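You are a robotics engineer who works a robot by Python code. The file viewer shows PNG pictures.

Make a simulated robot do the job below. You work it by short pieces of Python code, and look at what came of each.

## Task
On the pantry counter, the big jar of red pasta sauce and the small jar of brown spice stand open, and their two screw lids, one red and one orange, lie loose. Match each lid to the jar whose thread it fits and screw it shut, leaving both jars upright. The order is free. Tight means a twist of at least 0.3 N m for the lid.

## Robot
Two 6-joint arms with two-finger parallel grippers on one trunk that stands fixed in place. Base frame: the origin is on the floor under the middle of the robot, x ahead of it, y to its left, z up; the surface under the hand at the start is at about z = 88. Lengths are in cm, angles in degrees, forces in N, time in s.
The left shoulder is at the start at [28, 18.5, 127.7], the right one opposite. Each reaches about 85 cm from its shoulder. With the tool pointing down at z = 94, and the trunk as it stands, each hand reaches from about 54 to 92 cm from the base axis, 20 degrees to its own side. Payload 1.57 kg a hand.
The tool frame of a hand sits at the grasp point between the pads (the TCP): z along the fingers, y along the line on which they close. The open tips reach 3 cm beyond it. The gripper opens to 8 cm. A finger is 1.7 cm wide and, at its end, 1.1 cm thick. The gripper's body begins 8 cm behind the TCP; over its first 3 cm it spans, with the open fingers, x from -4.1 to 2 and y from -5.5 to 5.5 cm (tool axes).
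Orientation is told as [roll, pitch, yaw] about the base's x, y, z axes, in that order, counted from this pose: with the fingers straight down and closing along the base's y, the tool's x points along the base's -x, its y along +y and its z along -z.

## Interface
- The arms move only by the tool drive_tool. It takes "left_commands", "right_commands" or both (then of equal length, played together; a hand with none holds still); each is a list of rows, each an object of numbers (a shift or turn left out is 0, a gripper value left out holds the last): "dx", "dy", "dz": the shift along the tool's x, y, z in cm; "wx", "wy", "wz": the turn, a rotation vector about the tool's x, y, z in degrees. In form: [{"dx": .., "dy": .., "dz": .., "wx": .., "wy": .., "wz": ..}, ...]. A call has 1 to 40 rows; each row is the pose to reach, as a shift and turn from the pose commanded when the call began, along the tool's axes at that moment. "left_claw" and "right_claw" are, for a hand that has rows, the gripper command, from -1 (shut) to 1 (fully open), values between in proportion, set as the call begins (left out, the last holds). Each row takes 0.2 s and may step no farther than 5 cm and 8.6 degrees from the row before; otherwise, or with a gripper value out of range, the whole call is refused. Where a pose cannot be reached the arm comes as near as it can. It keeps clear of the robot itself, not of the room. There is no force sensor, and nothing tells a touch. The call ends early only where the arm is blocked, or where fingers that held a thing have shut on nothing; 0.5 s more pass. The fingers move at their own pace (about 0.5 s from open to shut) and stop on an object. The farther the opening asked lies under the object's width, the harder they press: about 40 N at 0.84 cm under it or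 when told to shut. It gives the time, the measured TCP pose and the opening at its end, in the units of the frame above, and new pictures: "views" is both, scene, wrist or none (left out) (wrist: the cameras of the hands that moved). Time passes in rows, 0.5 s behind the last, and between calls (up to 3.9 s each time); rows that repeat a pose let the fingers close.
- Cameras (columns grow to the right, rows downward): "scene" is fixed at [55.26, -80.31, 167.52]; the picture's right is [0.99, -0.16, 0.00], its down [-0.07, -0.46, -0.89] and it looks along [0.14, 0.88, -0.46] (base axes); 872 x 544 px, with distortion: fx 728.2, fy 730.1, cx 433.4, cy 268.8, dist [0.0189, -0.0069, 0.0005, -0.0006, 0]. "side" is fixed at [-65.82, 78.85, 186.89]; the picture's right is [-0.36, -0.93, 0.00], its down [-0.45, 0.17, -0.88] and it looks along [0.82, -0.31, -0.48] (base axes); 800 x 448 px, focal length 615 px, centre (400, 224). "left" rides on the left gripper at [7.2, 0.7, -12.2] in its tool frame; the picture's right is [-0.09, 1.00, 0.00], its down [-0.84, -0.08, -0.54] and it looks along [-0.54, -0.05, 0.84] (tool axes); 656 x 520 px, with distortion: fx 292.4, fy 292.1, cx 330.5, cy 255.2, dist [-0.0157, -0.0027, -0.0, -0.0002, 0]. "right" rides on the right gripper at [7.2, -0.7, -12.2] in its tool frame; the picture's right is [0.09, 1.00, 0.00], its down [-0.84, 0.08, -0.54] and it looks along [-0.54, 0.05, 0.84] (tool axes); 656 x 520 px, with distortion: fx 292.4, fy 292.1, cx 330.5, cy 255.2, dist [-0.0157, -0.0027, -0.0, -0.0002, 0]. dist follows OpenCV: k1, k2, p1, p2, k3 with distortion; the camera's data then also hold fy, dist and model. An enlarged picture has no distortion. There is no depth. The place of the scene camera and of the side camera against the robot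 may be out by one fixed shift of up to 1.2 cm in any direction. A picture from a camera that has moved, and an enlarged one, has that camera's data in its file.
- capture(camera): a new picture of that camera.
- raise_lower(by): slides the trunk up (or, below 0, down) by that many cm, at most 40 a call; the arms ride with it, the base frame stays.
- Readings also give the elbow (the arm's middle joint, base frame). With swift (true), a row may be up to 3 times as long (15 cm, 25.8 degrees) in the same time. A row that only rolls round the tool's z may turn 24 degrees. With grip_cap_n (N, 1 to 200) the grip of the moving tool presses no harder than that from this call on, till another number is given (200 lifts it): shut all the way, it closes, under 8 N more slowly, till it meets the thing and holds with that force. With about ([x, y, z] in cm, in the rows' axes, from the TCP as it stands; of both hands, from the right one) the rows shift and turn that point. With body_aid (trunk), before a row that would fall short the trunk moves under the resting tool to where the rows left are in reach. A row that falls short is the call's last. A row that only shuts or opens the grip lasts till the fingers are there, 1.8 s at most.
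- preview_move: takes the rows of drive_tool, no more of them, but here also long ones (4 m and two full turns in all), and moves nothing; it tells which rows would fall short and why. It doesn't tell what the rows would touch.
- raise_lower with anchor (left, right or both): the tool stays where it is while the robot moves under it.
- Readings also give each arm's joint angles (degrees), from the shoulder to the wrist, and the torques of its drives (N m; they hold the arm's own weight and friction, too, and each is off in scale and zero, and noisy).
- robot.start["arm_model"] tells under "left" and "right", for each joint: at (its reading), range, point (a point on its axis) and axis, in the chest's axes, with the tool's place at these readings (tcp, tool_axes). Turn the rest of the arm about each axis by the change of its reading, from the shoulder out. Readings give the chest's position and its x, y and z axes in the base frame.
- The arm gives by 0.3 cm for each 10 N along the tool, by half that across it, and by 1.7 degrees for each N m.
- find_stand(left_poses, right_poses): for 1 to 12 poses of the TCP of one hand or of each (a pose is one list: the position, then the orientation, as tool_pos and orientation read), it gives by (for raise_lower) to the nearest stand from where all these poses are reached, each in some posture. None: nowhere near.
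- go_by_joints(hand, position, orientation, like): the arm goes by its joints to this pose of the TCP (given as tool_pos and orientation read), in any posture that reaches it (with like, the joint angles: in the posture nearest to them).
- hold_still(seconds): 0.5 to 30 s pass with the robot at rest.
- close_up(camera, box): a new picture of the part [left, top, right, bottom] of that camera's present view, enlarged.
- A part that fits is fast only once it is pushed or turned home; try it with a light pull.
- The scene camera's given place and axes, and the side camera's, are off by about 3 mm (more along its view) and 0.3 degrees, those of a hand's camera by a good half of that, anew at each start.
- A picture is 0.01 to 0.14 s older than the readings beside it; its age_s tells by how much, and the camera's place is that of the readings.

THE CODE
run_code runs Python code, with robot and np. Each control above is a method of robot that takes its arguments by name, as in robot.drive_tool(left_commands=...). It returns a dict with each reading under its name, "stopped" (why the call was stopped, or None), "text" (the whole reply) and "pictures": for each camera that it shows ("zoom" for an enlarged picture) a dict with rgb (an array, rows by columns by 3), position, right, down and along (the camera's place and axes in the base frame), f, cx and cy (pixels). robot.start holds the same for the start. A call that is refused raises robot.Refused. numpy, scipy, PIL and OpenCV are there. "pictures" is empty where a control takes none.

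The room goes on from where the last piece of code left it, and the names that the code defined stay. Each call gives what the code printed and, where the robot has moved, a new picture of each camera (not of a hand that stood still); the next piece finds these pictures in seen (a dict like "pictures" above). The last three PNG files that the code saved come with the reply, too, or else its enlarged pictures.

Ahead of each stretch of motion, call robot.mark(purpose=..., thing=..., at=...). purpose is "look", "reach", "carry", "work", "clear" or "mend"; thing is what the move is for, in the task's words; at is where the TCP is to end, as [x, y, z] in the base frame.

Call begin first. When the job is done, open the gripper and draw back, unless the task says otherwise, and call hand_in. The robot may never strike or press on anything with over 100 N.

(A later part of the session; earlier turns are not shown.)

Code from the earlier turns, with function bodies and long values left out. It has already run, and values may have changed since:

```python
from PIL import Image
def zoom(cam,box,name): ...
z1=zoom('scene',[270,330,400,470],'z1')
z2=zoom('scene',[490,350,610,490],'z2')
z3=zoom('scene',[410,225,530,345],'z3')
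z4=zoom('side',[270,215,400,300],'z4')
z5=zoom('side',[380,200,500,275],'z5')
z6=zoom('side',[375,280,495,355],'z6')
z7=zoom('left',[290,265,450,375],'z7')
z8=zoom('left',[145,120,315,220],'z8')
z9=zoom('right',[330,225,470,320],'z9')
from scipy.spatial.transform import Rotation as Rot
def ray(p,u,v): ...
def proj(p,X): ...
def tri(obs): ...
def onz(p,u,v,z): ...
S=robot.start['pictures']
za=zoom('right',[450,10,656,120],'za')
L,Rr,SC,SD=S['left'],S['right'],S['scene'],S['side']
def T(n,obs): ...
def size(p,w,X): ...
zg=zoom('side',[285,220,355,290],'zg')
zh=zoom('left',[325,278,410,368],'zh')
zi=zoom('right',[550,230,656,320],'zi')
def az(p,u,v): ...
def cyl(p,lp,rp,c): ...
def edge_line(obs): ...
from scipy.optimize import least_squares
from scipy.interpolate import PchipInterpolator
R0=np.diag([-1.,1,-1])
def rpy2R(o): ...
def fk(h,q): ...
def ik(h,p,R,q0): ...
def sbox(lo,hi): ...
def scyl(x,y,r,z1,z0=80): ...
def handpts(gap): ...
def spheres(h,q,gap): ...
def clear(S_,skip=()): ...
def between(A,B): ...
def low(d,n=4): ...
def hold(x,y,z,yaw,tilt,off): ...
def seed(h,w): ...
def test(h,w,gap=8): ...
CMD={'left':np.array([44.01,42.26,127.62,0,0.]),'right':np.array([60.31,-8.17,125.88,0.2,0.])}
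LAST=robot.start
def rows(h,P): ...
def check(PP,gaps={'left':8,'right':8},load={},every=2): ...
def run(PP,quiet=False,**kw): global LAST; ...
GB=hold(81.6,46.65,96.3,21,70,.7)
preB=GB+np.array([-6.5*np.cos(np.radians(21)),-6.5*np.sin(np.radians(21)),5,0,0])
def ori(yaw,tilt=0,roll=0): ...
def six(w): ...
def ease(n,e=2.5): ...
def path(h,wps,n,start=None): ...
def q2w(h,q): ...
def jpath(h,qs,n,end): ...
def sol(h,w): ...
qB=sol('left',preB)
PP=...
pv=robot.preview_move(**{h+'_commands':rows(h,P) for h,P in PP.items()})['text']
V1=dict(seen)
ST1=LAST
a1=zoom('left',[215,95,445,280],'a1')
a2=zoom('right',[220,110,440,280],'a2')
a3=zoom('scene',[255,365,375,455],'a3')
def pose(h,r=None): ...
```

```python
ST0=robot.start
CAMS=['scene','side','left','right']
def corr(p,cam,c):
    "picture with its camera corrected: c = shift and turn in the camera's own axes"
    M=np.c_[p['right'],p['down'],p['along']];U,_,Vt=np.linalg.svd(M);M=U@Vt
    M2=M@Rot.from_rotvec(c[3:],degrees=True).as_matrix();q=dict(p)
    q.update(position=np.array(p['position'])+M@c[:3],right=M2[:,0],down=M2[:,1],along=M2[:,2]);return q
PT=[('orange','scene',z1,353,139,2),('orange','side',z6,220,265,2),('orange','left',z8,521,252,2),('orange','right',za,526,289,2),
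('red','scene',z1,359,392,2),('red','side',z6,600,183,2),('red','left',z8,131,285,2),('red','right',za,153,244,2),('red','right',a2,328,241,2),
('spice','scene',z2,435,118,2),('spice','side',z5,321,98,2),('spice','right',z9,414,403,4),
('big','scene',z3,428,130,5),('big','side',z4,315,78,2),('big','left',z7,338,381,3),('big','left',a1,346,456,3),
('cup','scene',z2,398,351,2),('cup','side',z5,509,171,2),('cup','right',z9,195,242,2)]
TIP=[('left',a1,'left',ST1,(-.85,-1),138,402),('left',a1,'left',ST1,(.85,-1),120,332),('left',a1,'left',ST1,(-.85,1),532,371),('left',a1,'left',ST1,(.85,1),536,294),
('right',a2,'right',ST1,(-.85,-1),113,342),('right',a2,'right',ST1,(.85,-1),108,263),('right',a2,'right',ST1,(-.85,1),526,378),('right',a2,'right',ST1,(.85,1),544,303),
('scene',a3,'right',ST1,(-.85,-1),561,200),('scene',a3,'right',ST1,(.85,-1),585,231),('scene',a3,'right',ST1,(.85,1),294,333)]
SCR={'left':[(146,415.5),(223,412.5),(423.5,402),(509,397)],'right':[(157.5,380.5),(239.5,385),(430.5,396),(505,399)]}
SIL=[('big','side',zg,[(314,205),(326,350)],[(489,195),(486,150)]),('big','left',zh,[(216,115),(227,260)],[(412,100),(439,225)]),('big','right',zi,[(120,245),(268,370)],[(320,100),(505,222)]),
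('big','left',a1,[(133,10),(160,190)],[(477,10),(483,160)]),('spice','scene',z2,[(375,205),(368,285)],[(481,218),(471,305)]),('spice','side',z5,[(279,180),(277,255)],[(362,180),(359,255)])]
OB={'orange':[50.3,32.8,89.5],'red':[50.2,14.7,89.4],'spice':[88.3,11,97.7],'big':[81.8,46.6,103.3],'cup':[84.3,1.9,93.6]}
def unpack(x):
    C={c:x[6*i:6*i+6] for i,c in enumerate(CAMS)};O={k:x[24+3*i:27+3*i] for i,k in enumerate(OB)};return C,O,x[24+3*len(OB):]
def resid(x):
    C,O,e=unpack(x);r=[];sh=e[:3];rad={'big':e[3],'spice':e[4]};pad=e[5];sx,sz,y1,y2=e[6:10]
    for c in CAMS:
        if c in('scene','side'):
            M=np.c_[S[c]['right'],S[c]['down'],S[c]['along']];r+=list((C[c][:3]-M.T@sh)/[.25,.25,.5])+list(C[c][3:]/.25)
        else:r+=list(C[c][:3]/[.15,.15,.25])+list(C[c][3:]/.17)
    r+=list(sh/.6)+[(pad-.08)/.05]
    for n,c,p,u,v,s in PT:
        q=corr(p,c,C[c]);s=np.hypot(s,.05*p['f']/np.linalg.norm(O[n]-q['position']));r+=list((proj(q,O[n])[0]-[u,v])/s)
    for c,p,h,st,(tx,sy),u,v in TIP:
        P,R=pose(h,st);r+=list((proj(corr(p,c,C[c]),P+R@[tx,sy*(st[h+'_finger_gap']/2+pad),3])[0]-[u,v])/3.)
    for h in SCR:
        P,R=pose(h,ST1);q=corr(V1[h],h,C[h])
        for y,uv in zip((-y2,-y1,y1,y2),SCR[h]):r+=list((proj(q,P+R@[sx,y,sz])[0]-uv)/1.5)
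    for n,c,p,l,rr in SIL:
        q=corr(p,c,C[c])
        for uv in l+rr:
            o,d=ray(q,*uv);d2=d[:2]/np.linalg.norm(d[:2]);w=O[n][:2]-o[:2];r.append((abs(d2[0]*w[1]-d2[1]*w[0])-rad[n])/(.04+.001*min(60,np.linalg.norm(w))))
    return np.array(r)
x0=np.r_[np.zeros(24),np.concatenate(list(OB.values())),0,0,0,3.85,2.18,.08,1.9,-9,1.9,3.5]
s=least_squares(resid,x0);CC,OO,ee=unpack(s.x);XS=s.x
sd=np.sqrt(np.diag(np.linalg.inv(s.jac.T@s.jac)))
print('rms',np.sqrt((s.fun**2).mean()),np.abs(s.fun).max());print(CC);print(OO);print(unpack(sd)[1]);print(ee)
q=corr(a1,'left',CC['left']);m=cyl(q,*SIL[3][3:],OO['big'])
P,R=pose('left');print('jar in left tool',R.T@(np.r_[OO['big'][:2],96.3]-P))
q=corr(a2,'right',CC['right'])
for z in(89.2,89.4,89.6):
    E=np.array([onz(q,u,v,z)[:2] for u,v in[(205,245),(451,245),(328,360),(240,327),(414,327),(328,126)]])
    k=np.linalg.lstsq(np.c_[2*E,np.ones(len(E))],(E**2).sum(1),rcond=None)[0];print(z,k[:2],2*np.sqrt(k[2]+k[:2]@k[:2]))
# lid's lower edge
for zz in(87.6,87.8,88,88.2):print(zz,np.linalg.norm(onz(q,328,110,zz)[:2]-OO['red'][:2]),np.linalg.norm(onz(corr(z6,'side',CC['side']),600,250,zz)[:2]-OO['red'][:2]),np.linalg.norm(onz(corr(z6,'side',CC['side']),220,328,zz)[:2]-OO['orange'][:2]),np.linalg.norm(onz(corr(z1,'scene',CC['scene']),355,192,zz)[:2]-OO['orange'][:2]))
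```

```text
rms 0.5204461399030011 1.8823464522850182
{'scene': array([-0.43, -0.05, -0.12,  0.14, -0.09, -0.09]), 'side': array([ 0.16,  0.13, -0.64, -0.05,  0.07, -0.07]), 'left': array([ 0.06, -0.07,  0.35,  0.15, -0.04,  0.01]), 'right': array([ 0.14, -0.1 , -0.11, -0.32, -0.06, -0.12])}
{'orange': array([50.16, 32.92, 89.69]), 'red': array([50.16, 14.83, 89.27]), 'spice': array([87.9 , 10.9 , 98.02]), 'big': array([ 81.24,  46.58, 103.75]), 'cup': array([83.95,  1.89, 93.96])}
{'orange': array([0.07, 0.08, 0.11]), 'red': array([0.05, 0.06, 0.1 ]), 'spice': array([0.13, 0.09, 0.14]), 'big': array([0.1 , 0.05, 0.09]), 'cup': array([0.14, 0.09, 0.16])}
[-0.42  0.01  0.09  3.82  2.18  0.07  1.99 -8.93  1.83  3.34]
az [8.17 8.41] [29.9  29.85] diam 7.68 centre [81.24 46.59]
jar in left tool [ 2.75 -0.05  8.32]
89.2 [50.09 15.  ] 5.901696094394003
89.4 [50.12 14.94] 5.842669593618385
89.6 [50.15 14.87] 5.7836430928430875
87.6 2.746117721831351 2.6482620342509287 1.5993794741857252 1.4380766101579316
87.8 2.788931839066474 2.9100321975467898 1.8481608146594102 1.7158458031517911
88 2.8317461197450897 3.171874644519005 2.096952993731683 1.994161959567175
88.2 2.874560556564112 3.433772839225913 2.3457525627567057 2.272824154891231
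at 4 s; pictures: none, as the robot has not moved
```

```python
BIG=np.array([81.24,46.59]);RED=np.array([50.14,14.9])
GB=six(hold(*BIG,96.3,21,70,.7));fw=np.array([np.cos(np.radians(21)),np.sin(np.radians(21)),0,0,0,0]);lt=np.array([-fw[1],fw[0],0,0,0,0]);up=np.array([0,0,1.,0,0,0])
mid=GB-3.6*fw+.4*up-.08*lt
PP={'left':path('left',[mid],6),'right':path('right',[[*RED,92.8,114,0]],6)}
check(PP,every=3)
run(PP)
V2=dict(left=robot.capture(camera='left')['pictures']['left']);ST2=LAST
b1=zoom('left',[215,140,445,325],'b1')
b2=zoom('right',[220,130,440,300],'b2')
b3=zoom('scene',[255,375,375,465],'b3')
```

```text
left max step 1.46 0.0
right max step 1.17 0.56
0  l [ 75.  44. 101.  21.  70.   0.] q[ 34.  65. 119. -12. -74.  -1.] bneck 3.6, chandle 4.2 | r [ 50.  15.  97. 112.   0.   0.] q[-56.  50. 112.  -0.  18. -56.] table 5.9, platform 6.4 | arms 7.3
3  l [77. 45. 98. 21. 70.  0.] q[ 33.  71. 111. -12. -72.  -1.] bottle 2.5, bneck 3.5 | r [ 50.  15.  94. 114.   0.   0.] q[-56.  55. 110.  -0.  15. -57.] table 2.8, platform 6.6 | arms 7.0
5  l [77. 45. 97. 21. 70.  0.] q[ 33.  73. 109. -12. -72.  -0.] bottle 2.2, table 3.4 | r [ 50.  15.  93. 114.   0.   0.] q[-57.  57. 109.  -0.  14. -57.] table 1.9, platform 6.8 | arms 6.9
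every row is in reach
left cmd [77.29 44.99 96.94 21.   70.    0.  ] pos [77.16, 44.94, 97.09] [0.4, -69.9, 20.6] gap 8.02 
   q [32.7, 72.8, 0.0, 109.2, -11.5, -71.8, -0.6] tq [-0.06, -16.13, -0.05, -1.16, 0.0, -0.86, -0.01]
right cmd [ 50.14  14.9   92.8  114.     0.     0.  ] pos [50.17, 14.92, 92.75] [0.0, 0.2, 113.5] gap 8.04 
   q [-56.4, 56.8, 0.0, 108.8, -0.7, 14.5, -56.5] tq [0.31, -13.02, 0.21, -1.72, 0.07, -0.08, 0.06]
t 6.0 chest [27.95, 0.03, 127.67]
b1 (521, 656, 3) {'position': array([64.03, 40.59, 94.38]), 'right': array([-0.33,  0.94,  0.09]), 'down': array([-0.18, -0.15,  0.97]), 'along': array([0.93, 0.3 , 0.22]), 'f': 818.7, 'cx': 329.1, 'cy': 324.5, 'age_s': 0.041}
b2 (521, 656, 3) {'position': array([ 53.63,   8.57, 105.08]), 'right': array([-0.88, -0.48,  0.  ]), 'down': array([-0.41,  0.74,  0.54]), 'along': array([-0.26,  0.47, -0.84]), 'f': 866.9, 'cx': 329.3, 'cy': 380.6, 'age_s': 0.025}
b3 (545, 872, 3) {'position': array([ 55.26, -80.31, 167.52]), 'right': array([ 0.99, -0.16,  0.  ]), 'down': array([-0.07, -0.46, -0.89]), 'along': array([ 0.14,  0.88, -0.46]), 'f': 4430.1, 'cx': 1154.7, 'cy': -643.3, 'age_s': 0.091}
at 6 s; pictures: scene, right, left, side, b1.png, b2.png, b3.png
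```

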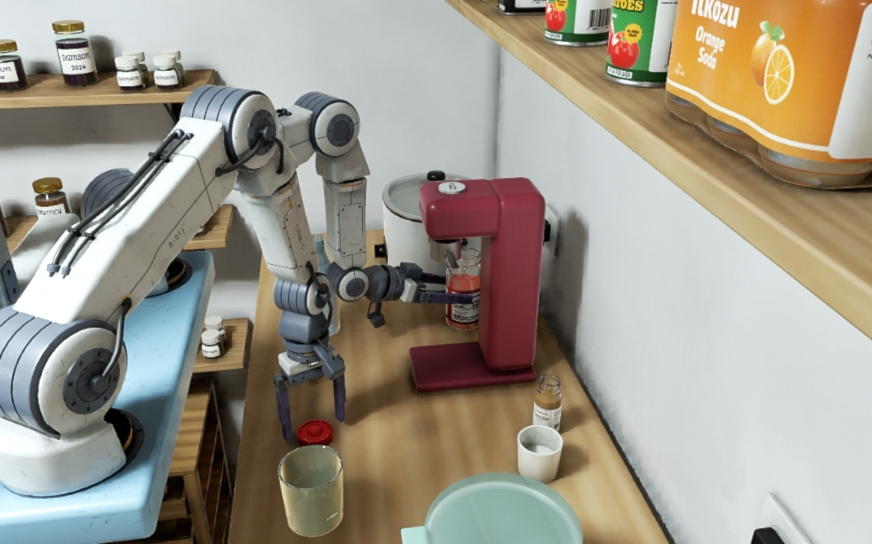

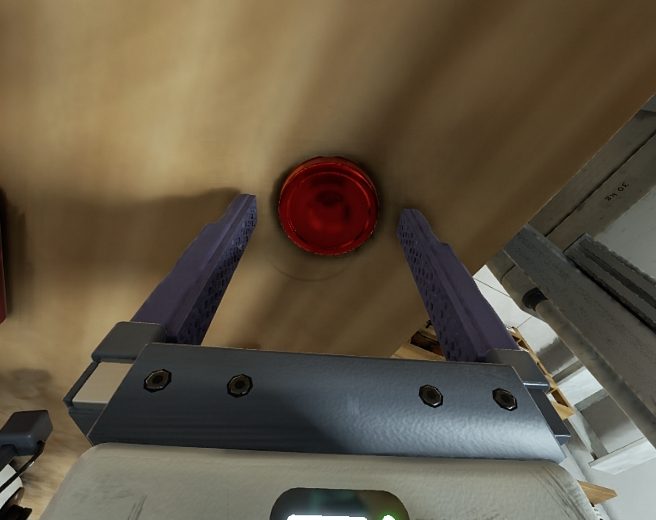

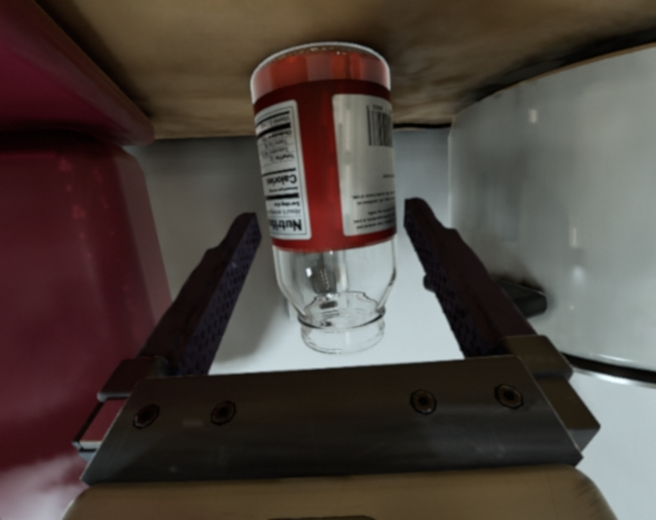

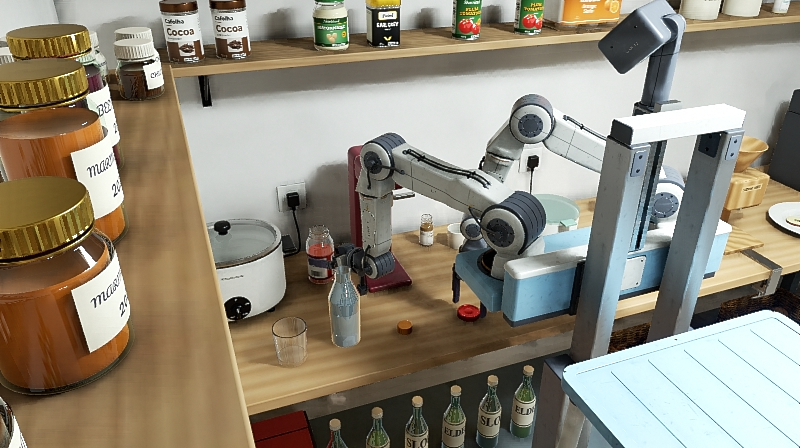

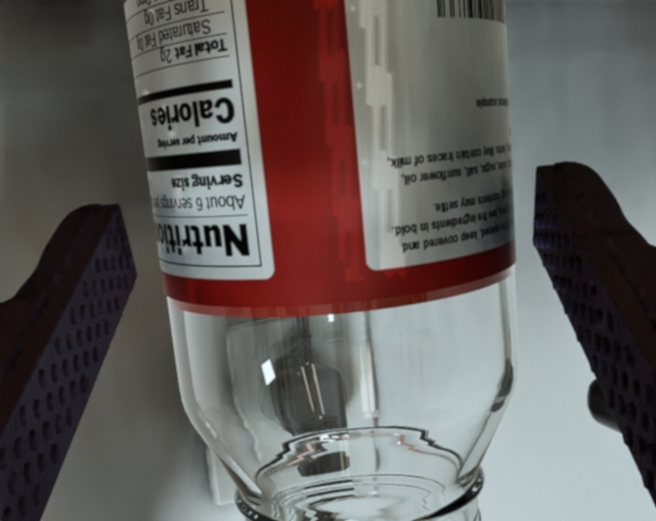

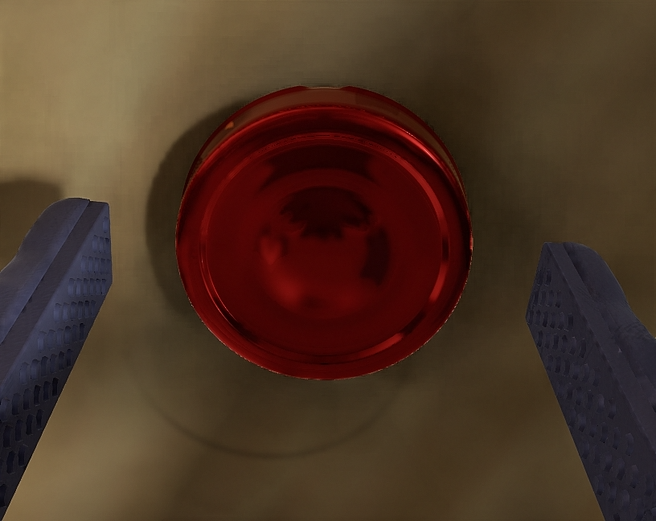

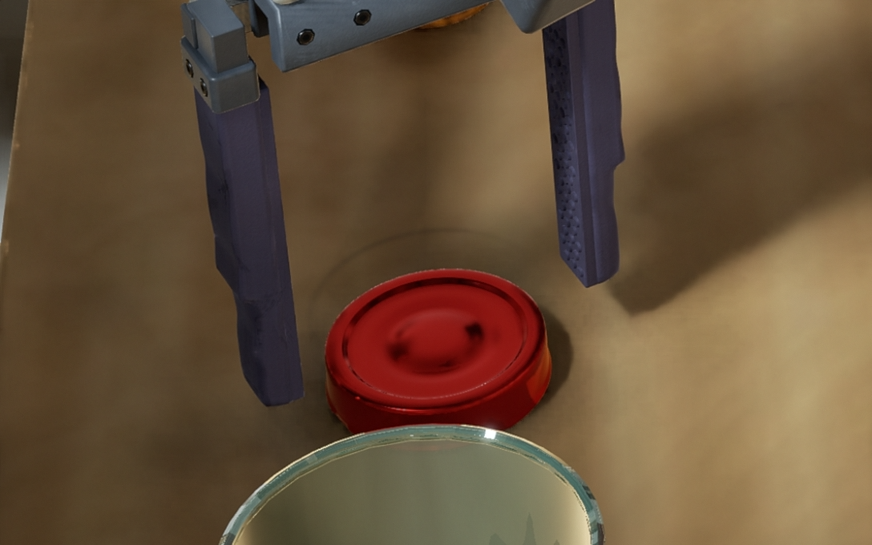

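```python
PT+=[('red','right',b2,324,240,2),('red','scene',b3,436,341,2),('big','left',V2['left'],343,339,2)]
TIP+=[('scene',b3,'right',ST2,(-.85,-1),561,257),('scene',b3,'right',ST2,(.85,-1),586,288),('scene',b3,'right',ST2,(.85,1),303,398)]
SIL+=[('big','left',b1,[(125,10),(166,297)],[(508,10),(515,265)])]
s=least_squares(resid,XS);CC,OO,ee=unpack(s.x);XS=s.x
print('rms',np.sqrt((s.fun**2).mean()),np.abs(s.fun).max());print(CC);print(OO);print(ee)
q=corr(b1,'left',CC['left']);m=cyl(q,*SIL[-1][3:],OO['big'])
P,R=pose('left');print('jar in left tool',R.T@(np.r_[OO['big'][:2],96.3]-P))
def intool(q,h,u,v,z,st=None):
    P,R=pose(h,st);o,d=ray(q,u,v);o=R.T@(o-P);d=R.T@d;return o+d*(z-o[2])/d[2]
print([intool(q,'left',u,v,3) for u,v in[(137,275),(119,205),(533,243),(537,167)]])
P,R=pose('right');print('lid in right tool',R.T@(OO['red']-P))
q=corr(V2['left'],'left',CC['left'])
for z in(87.7,87.9,88.1):print(z,np.linalg.norm(onz(q,322,41,z)[:2]-OO['big'][:2]))
```

```text
rms 0.6321947745396375 3.0664883244348755
{'scene': array([-0.47, -0.01, -0.01,  0.16, -0.09, -0.19]), 'side': array([ 0.17,  0.18, -0.68, -0.02,  0.08, -0.09]), 'left': array([ 0.06, -0.07,  0.34,  0.13, -0.06, -0.02]), 'right': array([ 0.14, -0.1 , -0.1 , -0.36, -0.06, -0.18])}
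{'orange': array([50.18, 32.87, 89.7 ]), 'red': array([50.2 , 14.74, 89.27]), 'spice': array([87.88, 10.87, 98.1 ]), 'big': array([ 81.19,  46.56, 103.84]), 'cup': array([83.93,  1.87, 94.04])}
[-0.46  0.02  0.04  3.81  2.18  0.07  1.99 -8.94  1.83  3.33]
az [6.61 6.77] [31.41 31.22] diam 7.60 centre [81.19 46.56]
jar in left tool [-0.75  0.06  4.35]
[array([-0.71, -4.04,  3.  ]), array([ 0.86, -4.04,  3.  ]), array([-0.71,  4.05,  3.  ]), array([0.91, 4.06, 3.  ])]
lid in right tool [0.16 0.04 3.48]
87.7 2.7585823336671877
87.9 3.2068211050760906
88.1 3.6555213512779687
at 6 s; pictures: none, as the robot has not moved
```

```python
BIG=OO['big'][:2].copy();RED=np.array([50.19,14.77])
GB=six(hold(*BIG,96.3,21,70,.6))
run({'left':path('left',[GB-.05*lt],5),'right':path('right',[[*RED,91.2,114,0]],5)})
run({h:np.array([CMD[h]]) for h in CMD},left_claw=-1,right_claw=-1)
ST3=LAST
c1=zoom('right',[220,130,440,300],'c1')
c2=zoom('scene',[255,375,375,465],'c2')
c3=zoom('scene',[360,235,520,345],'c3')
```

```text
left cmd [80.68 46.31 96.51 21.   70.    0.  ] pos [80.73, 46.32, 96.65] [0.4, -69.9, 20.6] gap 8.02 
   q [31.6, 74.4, 0.0, 100.6, -10.9, -65.0, 0.8] tq [-0.01, -16.95, -0.05, -1.67, 0.01, -0.94, -0.03]
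right cmd [ 50.19  14.77  91.2  114.     0.     0.  ] pos [50.36, 14.95, 91.25] [0.0, 0.2, 113.5] gap 8.04 
   q [-56.3, 59.5, 0.0, 107.5, -0.7, 13.2, -56.5] tq [-0.01, -13.34, 0.08, -1.48, 0.04, -0.06, 0.08]
t 7.6 chest [27.95, 0.03, 127.67]
left cmd [80.68 46.31 96.51 21.   70.    0.  ] pos [80.71, 46.35, 96.65] [0.1, -69.9, 20.8] gap 7.53 
   q [31.7, 74.4, 0.0, 100.6, -11.0, -65.1, 0.9] tq [-0.15, -16.99, -0.06, -1.63, 0.0, -0.83, -0.02]
right cmd [ 50.19  14.77  91.2  114.     0.     0.  ] pos [50.36, 14.96, 91.3] [0.1, 0.2, 113.8] gap 5.88 
   q [-56.3, 59.4, 0.0, 107.5, -0.7, 13.3, -56.8] tq [0.04, -13.5, 0.18, -1.5, 0.1, 0.0, 0.1]
t 8.6 chest [27.95, 0.03, 127.67]
c1 (521, 656, 3) {'position': array([ 53.74,   8.61, 103.38]), 'right': array([-0.87, -0.49,  0.  ]), 'down': array([-0.41,  0.74,  0.54]), 'along': array([-0.26,  0.47, -0.84]), 'f': 866.9, 'cx': 329.3, 'cy': 380.6, 'age_s': 0.026}
c2 (545, 872, 3) {'position': array([ 55.26, -80.31, 167.52]), 'right': array([ 0.99, -0.16,  0.  ]), 'down': array([-0.07, -0.46, -0.89]), 'along': array([ 0.14,  0.88, -0.46]), 'f': 4430.1, 'cx': 1154.7, 'cy': -643.3, 'age_s': 0.092}
c3 (545, 872, 3) {'position': array([ 55.26, -80.31, 167.52]), 'right': array([ 0.99, -0.16,  0.  ]), 'down': array([-0.07, -0.46, -0.89]), 'along': array([ 0.14,  0.88, -0.46]), 'f': 3618.1, 'cx': 403.0, 'cy': 167.5, 'age_s': 0.092}
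at 9 s; pictures: scene, right, left, side, c1.png, c2.png, c3.png
```

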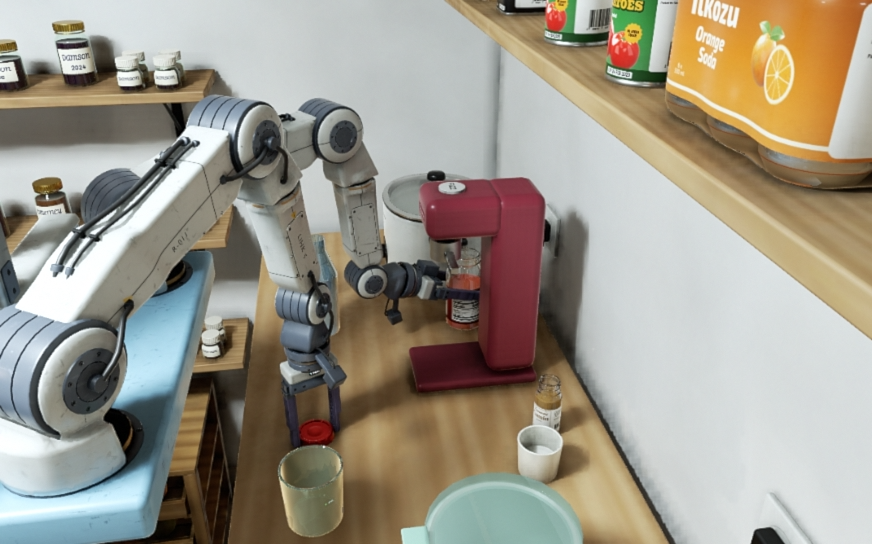

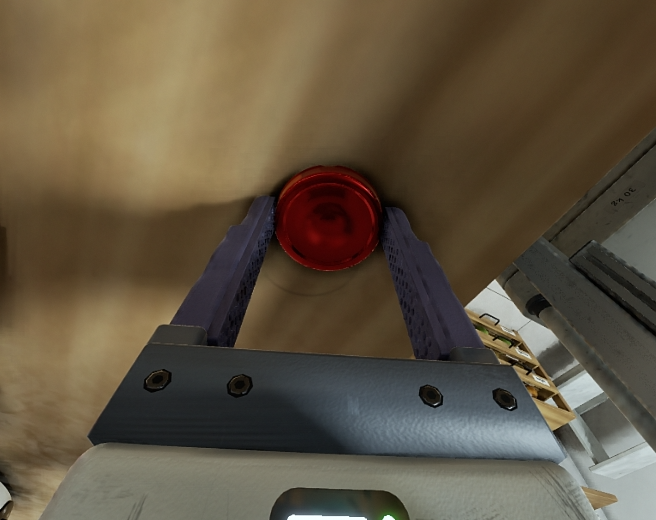

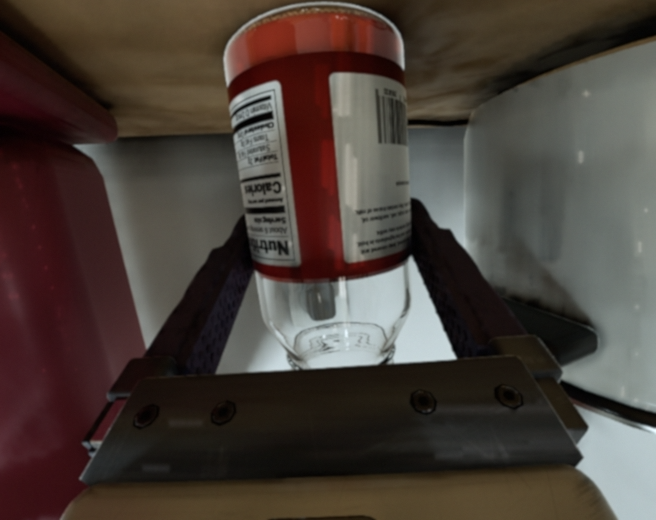

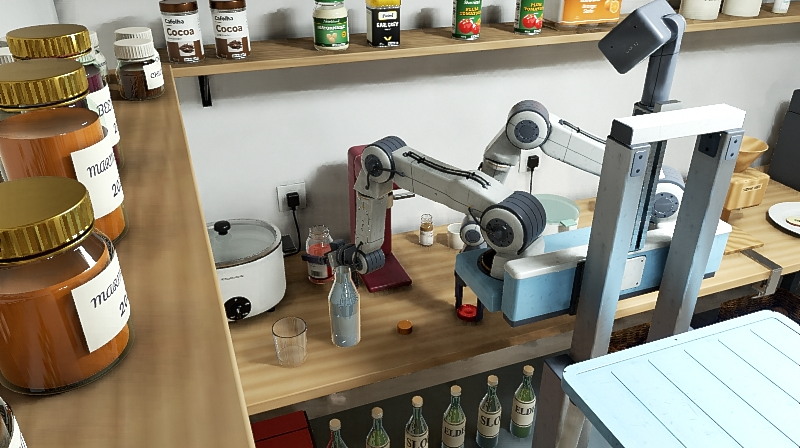

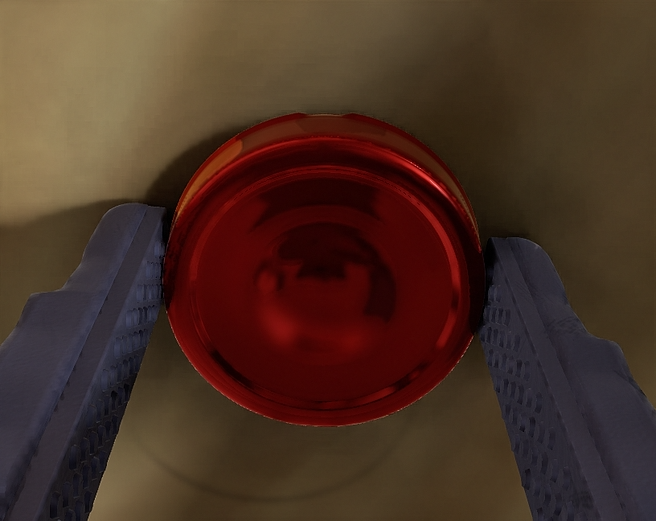

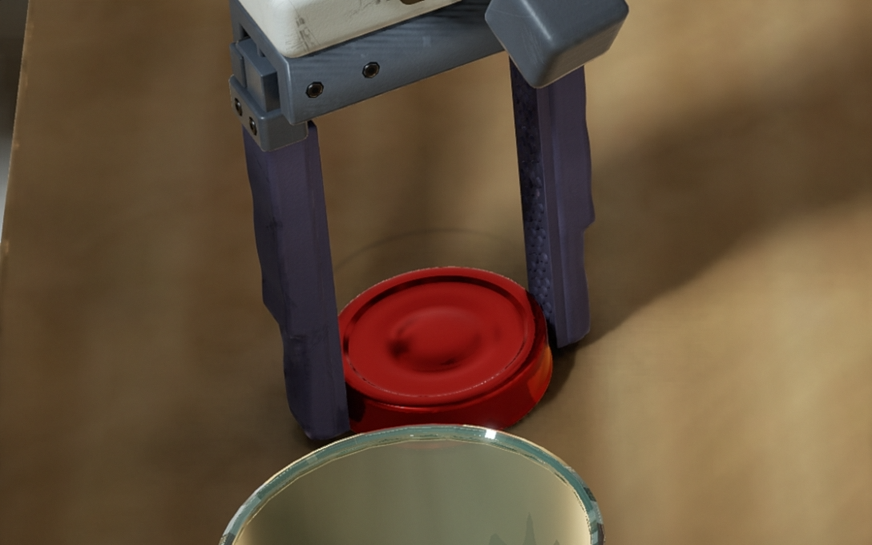

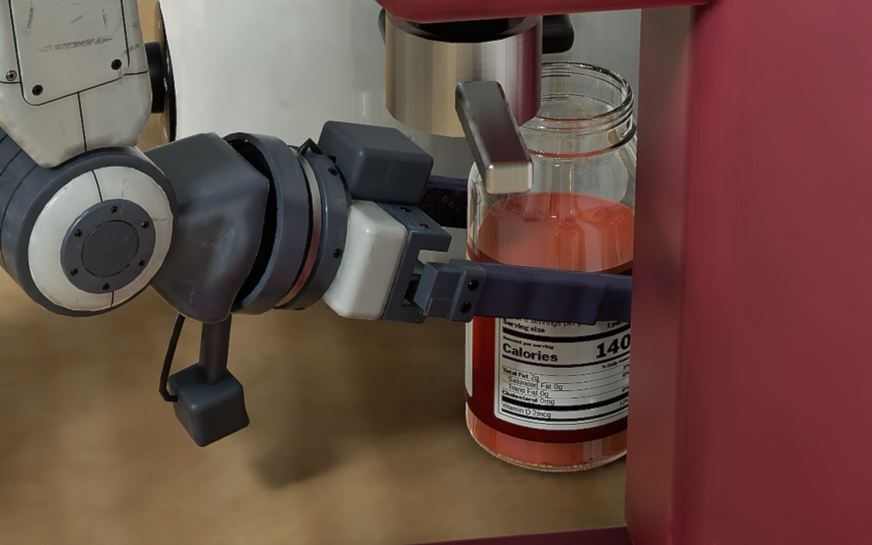

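```python
W1=np.array([63.,9.])
HB=six(hold(*W1,96.3,-55,70,.6))
wl=[hold(79.8,46,99,21.5,70,.6),hold(72.5,41,100.2,24,70,.6),hold(67.5,31,100.2,10,70,.6),hold(65.5,18,99.8,-26,70,.6),hold(63.2,9.7,98,-53,70,.6),HB+.05*up]
wr=[[50.8,14,96,120,0],[55,8,108,155,0],[60,6,113,182,0],[63,9,113,197,0]]
PP={'left':path('left',wl,26),'right':path('right',wr,26)}
check(PP,gaps={'left':7.5,'right':5.9},load={'left':(.6,3.85,-8.4,7.6),'right':(2.7,3,-.7,.7)},every=1)
```

```text
left max step 2.31 6.3
right max step 1.6 4.12
0  l [81. 46. 97. 21. 70.  0.] q[ 32.  74. 101. -11. -65.   1.] table 0.4, bottle 3.2 | r [ 50.  15.  91. 114.   0.   0.] q[-56.  59. 108.  -0.  13. -58.] table 0.2, gglass 7.1 | arms 6.7
1  l [80. 46. 98. 21. 70.  0.] q[ 32.  71. 104. -11. -66.   1.] table 1.8, bottle 3.4 | r [ 50.  15.  92. 115.   0.   0.] q[-56.  57. 109.  -0.  14. -59.] table 1.1, platform 7.1 | arms 6.9
2  l [79. 46. 99. 22. 70.  0.] q[ 32.  69. 109. -10. -68.   0.] table 2.9, chandle 3.3 | r [ 50.  14.  94. 117.   0.   0.] q[-56.  55. 110.  -0.  15. -61.] table 2.5, platform 6.8 | arms 7.3
3  l [ 77.  45. 100.  22.  70.   0.] q[ 32.  68. 113.  -9. -71.  -0.] table 3.3, chandle 3.9 | r [ 51.  14.  95. 119.   0.   0.] q[-55.  53. 111.  -0.  16. -64.] table 4.0, platform 6.8 | arms 7.4
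4  l [ 75.  44. 100.  23.  70.   0.] q[ 31.  67. 118.  -8. -75.  -1.] sbase 3.6, table 3.6 | r [ 51.  14.  97. 121.   0.   0.] q[-55.  50. 112.  -0.  17. -66.] table 5.3, platform 7.0 | arms 7.7
5  l [ 74.  42. 100.  24.  70.   0.] q[ 30.  67. 123.  -6. -79.  -1.] sbase 2.5, table 3.8 | r [ 51.  13.  98. 124.   0.   0.] q[-54.  48. 114.  -0.  19. -70.] table 6.7, platform 7.3 | arms 8.0
6  l [ 72.  41. 100.  24.  70.   0.] q[ 29.  67. 127.  -5. -83.  -1.] sbase 1.9, table 3.9 | r [ 52.  13.  99. 127.   0.   0.] q[-53.  46. 115.  -0.  20. -74.] gglass 7.6, platform 7.7 | arms 7.1
7  l [ 71.  39. 100.  23.  70.   0.] q[ 28.  67. 130.  -4. -87.  -1.] sbase 1.8, table 3.9 | r [ 52.  12. 101. 131.   0.   0.] q[-52.  43. 116.  -0.  21. -79.] gglass 6.8, platform 8.1 | arms 6.6
8  l [ 70.  38. 100.  21.  70.   0.] q[ 27.  68. 133.  -6. -91.  -2.] sbase 1.8, table 3.9 | r [ 52.  11. 102. 134.   0.   0.] q[-51.  41. 117.  -0.  22. -84.] gglass 6.3, platform 8.6 | arms 6.6
9  l [ 69.  36. 100.  19.  70.   0.] q[ 27.  69. 135.  -8. -94.  -3.] sbase 1.8, snoz 3.5 | r [ 53.  11. 103. 138.   0.   0.] q[-50.  38. 118.  -0.  24. -89.] gglass 6.1, platform 9.1 | arms 7.2
10  l [ 68.  34. 100.  15.  70.   0.] q[ 26.  70. 138. -11. -97.  -5.] sbase 1.8, snoz 3.3 | r [ 53.  10. 105. 143.   0.   0.] q[-48.  36. 118.  -0.  25. -94.] gglass 6.3, platform 9.7 | arms 8.1
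11  l [ 67.  32. 100.  12.  70.   0.] q[  26.   71.  140.  -14. -100.   -7.] sbase 1.8, snoz 3.2 | r [ 54.   9. 106. 147.   0.   0.] q[ -47.   34.  119.   -0.   27. -100.] gglass 6.8, platform 10.4 | arms 8.8
12  l [ 67.  30. 100.   8.  70.   0.] q[  25.   72.  141.  -17. -101.  -10.] sbase 1.8, snoz 3.4 | r [ 54.   9. 107. 151.   0.   0.] q[ -46.   33.  119.   -0.   28. -105.] gglass 7.5, platform 11.1 | arms 9.2
13  l [ 66.  28. 100.   3.  70.   0.] q[  25.   72.  142.  -21. -102.  -12.] sbase 1.8, platform 3.6 | r [ 55.   8. 108. 155.   0.   0.] q[ -45.   31.  119.   -0.   30. -110.] gglass 8.3, platform 11.8 | arms 9.5
14  l [ 66.  26. 100.  -2.  70.   0.] q[  26.   73.  142.  -27. -101.  -16.] sbase 1.7, platform 3.4 | r [ 56.   8. 109. 158.   0.   0.] q[ -44.   30.  118.   -0.   32. -115.] gglass 9.1, platform 12.6 | arms 8.9
15  l [ 66.  24. 100.  -8.  70.   0.] q[ 26.  73. 142. -33. -99. -19.] sbase 1.7, platform 3.3 | r [ 56.   7. 110. 162.   0.   0.] q[ -42.   29.  117.   -0.   34. -120.] gglass 10.0, platform 13.4 | arms 8.1
16  l [ 66.  22. 100. -14.  70.   0.] q[ 27.  73. 141. -38. -96. -22.] sbase 1.6, platform 3.4 | r [ 57.   7. 111. 166.   0.   0.] q[ -41.   28.  116.   -0.   36. -125.] gglass 10.9, platform 13.5 | arms 7.5
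17  l [ 65.  20. 100. -20.  70.   0.] q[ 27.  72. 140. -44. -93. -24.] sbase 1.6, table 3.6 | r [ 58.   7. 112. 170.   0.   0.] q[ -40.   27.  115.   -0.   37. -130.] gglass 11.8, platform 13.6 | arms 7.2
18  l [ 65.  18. 100. -26.  70.   0.] q[ 27.  72. 140. -48. -90. -25.] sbase 2.7, table 3.5 | r [ 58.   6. 112. 174.   0.   0.] q[ -39.   27.  114.   -0.   39. -135.] gglass 12.6, platform 13.6 | arms 7.0
19  l [ 65.  16. 100. -32.  70.   0.] q[ 26.  72. 138. -53. -87. -25.] table 3.4, sbase 4.3 | r [ 59.   6. 113. 178.   0.   0.] q[ -38.   27.  113.   -0.   40. -140.] gglass 13.2, platform 13.6 | arms 7.0
20  l [ 64.  15. 100. -38.  70.   0.] q[ 25.  72. 137. -58. -84. -25.] table 3.1, platform 5.2 | r [ 60.   6. 113. 182.   0.   0.] q[ -37.   28.  111.   -0.   41. -145.] gglass 13.6, platform 13.6 | arms 7.0
21  l [ 64.  13.  99. -44.  70.   0.] q[ 24.  72. 135. -62. -82. -25.] table 2.8, platform 6.0 | r [ 61.   6. 113. 186.   0.   0.] q[ -37.   29.  109.   -0.   42. -149.] platform 13.5, gglass 13.9 | arms 7.0
22  l [ 63.  11.  99. -49.  70.   0.] q[ 22.  72. 133. -65. -79. -24.] table 2.3, platform 6.9 | r [ 62.   7. 113. 190.   0.   0.] q[ -37.   30.  107.   -0.   43. -153.] platform 13.3, shead 14.1 | arms 6.8
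23  l [ 63.  10.  98. -53.  70.   0.] q[ 21.  73. 131. -68. -78. -24.] table 1.6, platform 7.2 | r [ 62.   8. 113. 194.   0.   0.] q[ -38.   32.  103.   -0.   45. -156.] shead 12.5, platform 13.1 | arms 6.6
24  l [ 63.  10.  97. -55.  70.   0.] q[ 20.  75. 129. -68. -78. -24.] table 0.5, platform 6.9 | r [ 63.   9. 113. 196.   0.   0.] q[ -38.   33.  101.   -0.   46. -158.] shead 11.4, lever 12.9 | arms 7.2
25  l [ 63.   9.  97. -55.  70.   0.] q[ 20.  76. 128. -68. -78. -24.] table 0.0, platform 6.7 | r [ 63.   9. 113. 197.   0.   0.] q[ -38.   33.  101.   -0.   46. -159.] shead 11.1, lever 12.6 | arms 7.2
every row is in reach
at 9 s; pictures: scene, side
```

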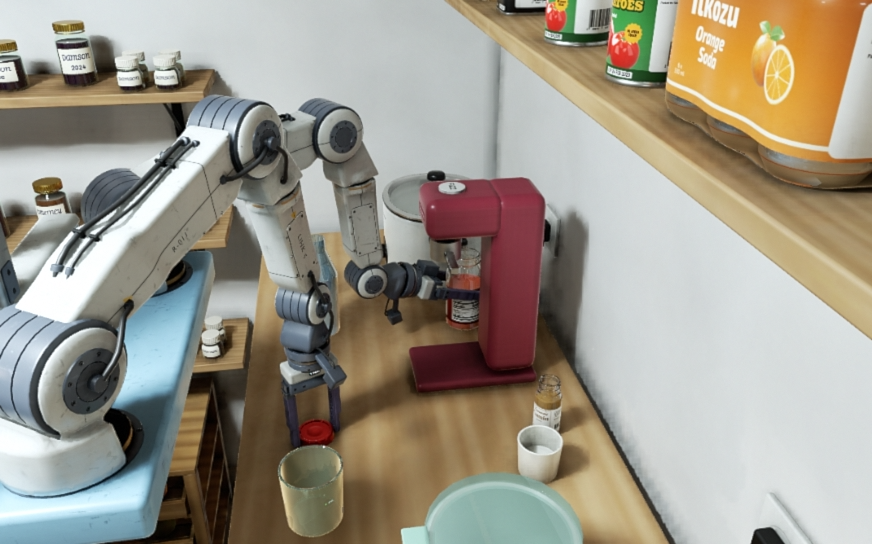

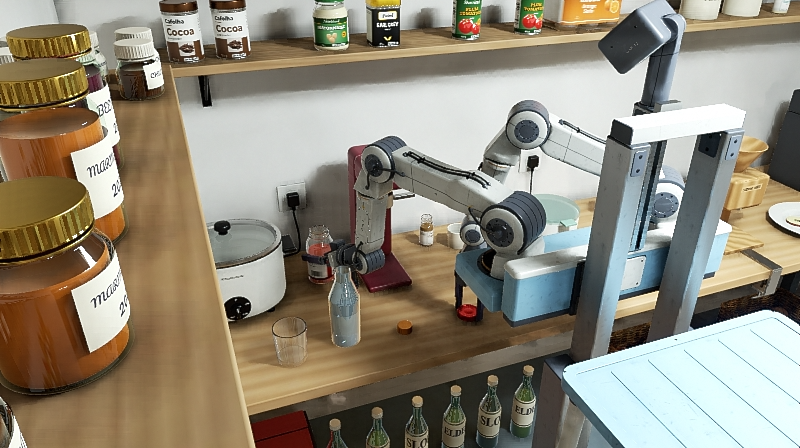

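```python
wl=[hold(79.8,46,99.2,21.5,70,.6),hold(72.3,41.2,100.6,24,70,.6),hold(67.3,31,100.6,10,70,.6),hold(65.5,18,100.1,-26,70,.6),hold(63.2,9.5,98,-54,70,.6),HB]
PP={'left':path('left',wl,28),'right':path('right',wr,28)}
robot.mark(purpose='carry',thing='big jar of pasta sauce and red lid',at=[float(x) for x in HB[:3]])
run(PP)
ST4=LAST
d1=zoom('right',[220,110,440,280],'d1')
print(proj(SC,[[63,9,103.8],[63,9,88],[63,9,111]]))
d2=zoom('scene',[335,285,455,385],'d2')
d3=zoom('scene',[300,280,490,480],'d3')
```

```text
left cmd [ 62.68   9.46  96.51 -55.    70.     0.  ] pos [62.47, 9.48, 96.61] [0.0, -70.2, -55.0] gap 7.53 
   q [20.3, 75.9, 0.0, 128.8, -68.4, -78.0, -24.5] tq [-0.02, -15.51, -0.1, 1.96, -0.93, -2.21, -0.07]
right cmd [ 63.   9. 113. 197.   0.   0.] pos [63.08, 9.24, 113.03] [0.1, -0.2, -163.5] gap 5.88 
   q [-38.1, 33.7, 0.0, 99.8, 0.0, 46.7, -158.4] tq [-0.26, -11.95, 0.1, -4.22, 0.08, 0.02, 0.08]
t 14.8 chest [27.97, 0.03, 127.66]
d1 (521, 656, 3) {'position': array([ 69.93,  11.84, 125.12]), 'right': array([ 0.37, -0.93,  0.  ]), 'down': array([-0.78, -0.31,  0.54]), 'along': array([-0.51, -0.2 , -0.84]), 'f': 866.2, 'cx': 329.3, 'cy': 440.3, 'age_s': 0.045}
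[[391.52 369.44]
 [394.11 451.35]
 [390.21 328.41]]
d2 (545, 872, 3) {'position': array([ 55.26, -80.31, 167.52]), 'right': array([ 0.99, -0.16,  0.  ]), 'down': array([-0.07, -0.46, -0.89]), 'along': array([ 0.14,  0.88, -0.46]), 'f': 3979.9, 'cx': 645.7, 'cy': -88.3, 'age_s': 0.111}
d3 (545, 872, 3) {'position': array([ 55.26, -80.31, 167.52]), 'right': array([ 0.99, -0.16,  0.  ]), 'down': array([-0.07, -0.46, -0.89]), 'along': array([ 0.14,  0.88, -0.46]), 'f': 1994.0, 'cx': 540.9, 'cy': -30.7, 'age_s': 0.111}
at 15 s; pictures: scene, right, left, side, d1.png, d2.png, d3.png
```

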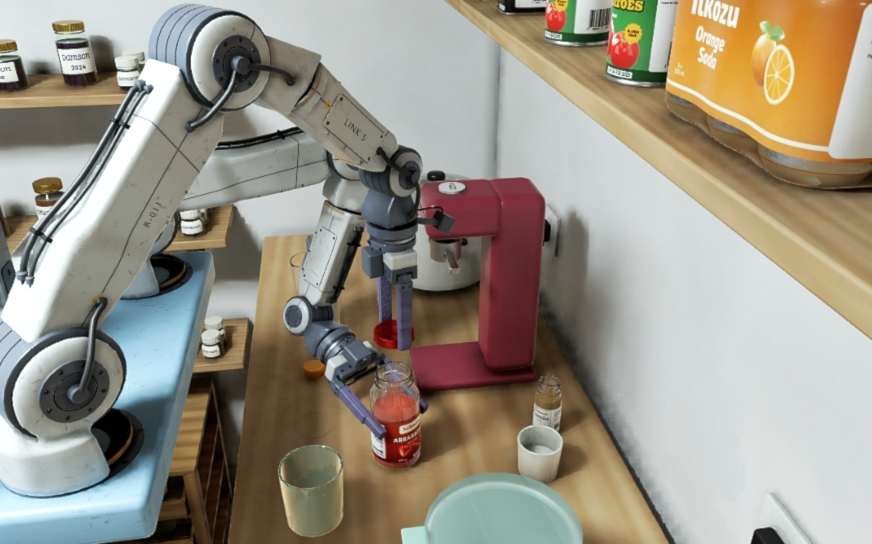

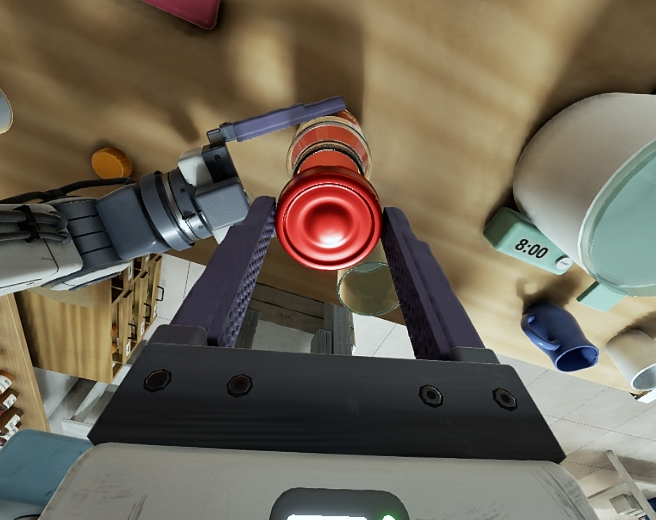

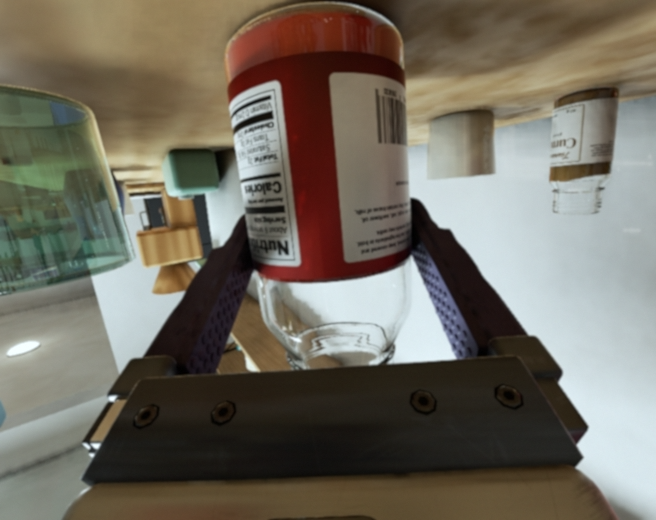

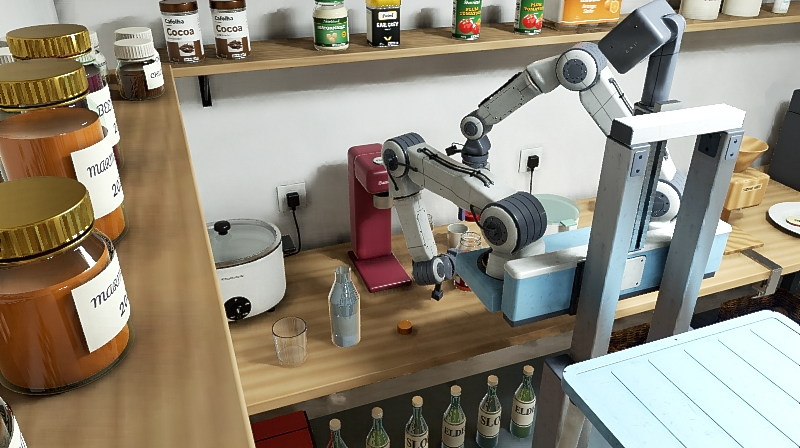

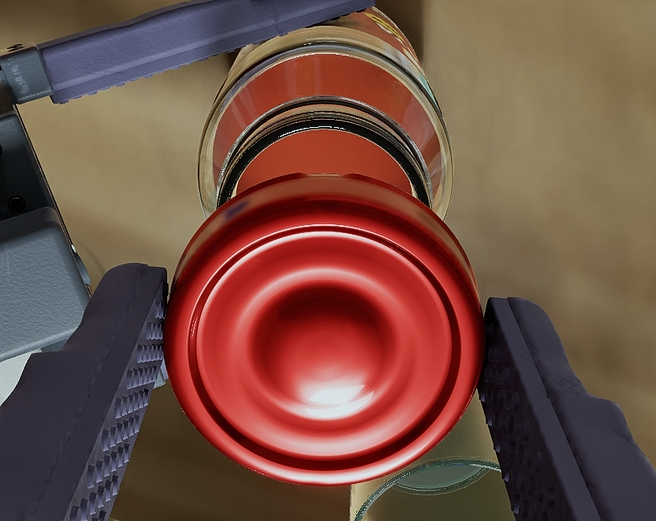

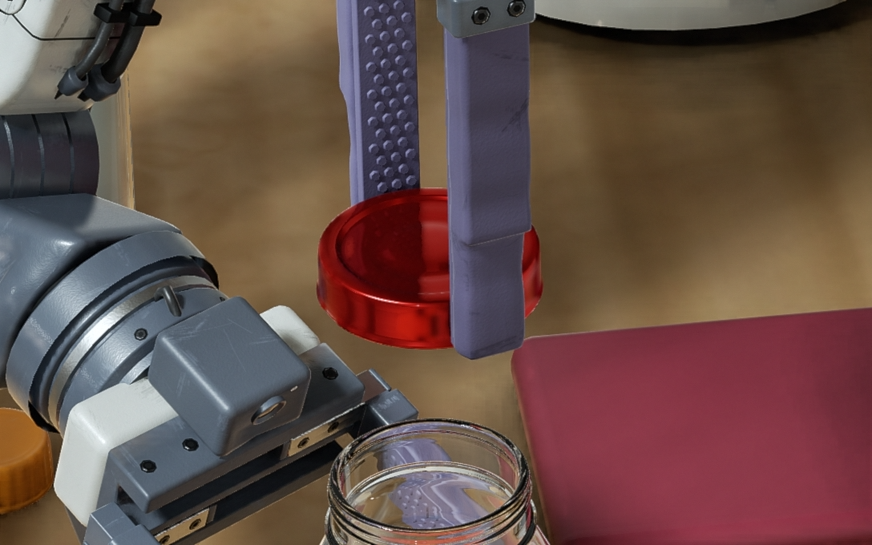

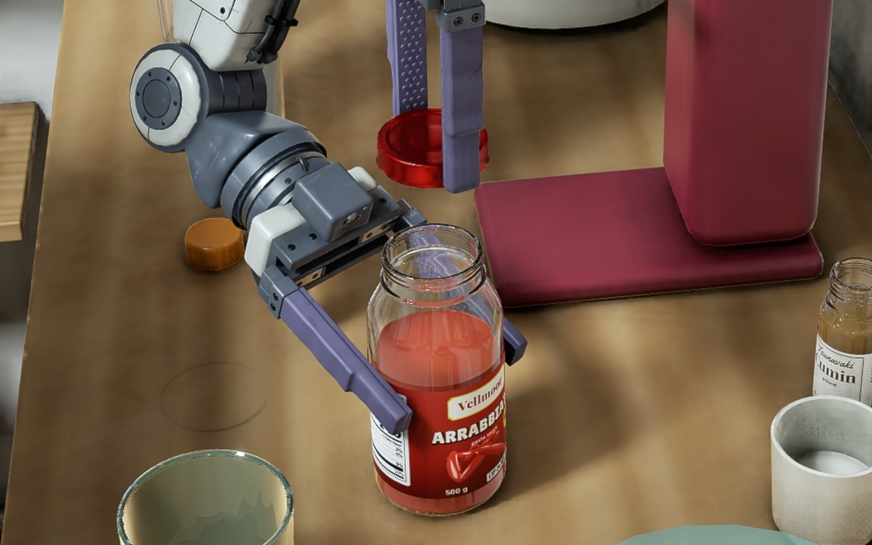

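```python
from PIL import ImageDraw
def circ(c,r,R=np.eye(3),n=90):
    a=np.linspace(0,2*np.pi,n);return np.array(c)+np.c_[r*np.cos(a),r*np.sin(a),0*a]@R.T
def overlay(p,cam,curves,name):
    q=corr(p,cam,CC[cam]);im=Image.fromarray(p['rgb']);d=ImageDraw.Draw(im)
    for X,col in curves:
        for u,v in proj(q,X):d.ellipse([u-.8,v-.8,u+.8,v+.8],fill=col)
    im.save(name+'.png')
P3,R3=pose('left',ST3);jm=R3.T@(OO['big']-P3);jm[1]=0;print('mouth in left tool',jm)
PL,RL=pose('left');mouth=PL+RL@jm;print('mouth by kinematics',mouth)
PR,RR=pose('right');q1=corr(d1,'right',CC['right'])
lid_t=intool(q1,'right',324,336,2.03);print('lid top in tool',lid_t);lid=PR+RR@lid_t;print('lid',lid)
e1=zoom('scene',[335,310,455,410],'e1');e2=zoom('right',[270,105,390,200],'e2');e3=zoom('side',[420,195,530,270],'e3')
cv=[(circ(mouth,2.65),'lime'),(circ(lid,2.93),'cyan'),(circ(lid-[0,0,1.4],2.95),'yellow')]
overlay(e1,'scene',cv,'e1');overlay(e2,'right',cv,'e2');overlay(e3,'side',cv,'e3')
```

```text
mouth in left tool [-6.93  0.   -1.98]
mouth by kinematics [ 62.75   9.08 103.8 ]
lid top in tool [0.43 0.11 2.03]
lid [ 63.52   9.25 111.  ]
e1 (545, 872, 3) {'position': array([ 55.26, -80.31, 167.52]), 'right': array([ 0.99, -0.16,  0.  ]), 'down': array([-0.07, -0.46, -0.89]), 'along': array([ 0.14,  0.88, -0.46]), 'f': 3983.1, 'cx': 645.9, 'cy': -224.5, 'age_s': 0.111}
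e2 (521, 656, 3) {'position': array([ 69.93,  11.84, 125.12]), 'right': array([ 0.37, -0.93,  0.  ]), 'down': array([-0.78, -0.31,  0.54]), 'along': array([-0.51, -0.2 , -0.84]), 'f': 1588.1, 'cx': 330.5, 'cy': 820.9, 'age_s': 0.045}
e3 (448, 800, 3) {'position': array([-65.82,  78.85, 186.89]), 'right': array([-0.36, -0.93,  0.  ]), 'down': array([-0.45,  0.17, -0.88]), 'along': array([ 0.82, -0.31, -0.48]), 'f': 3676.2, 'cx': -48.0, 'cy': 173.2, 'age_s': 0.062}
at 15 s; pictures: e1.png, e2.png, e3.png
```

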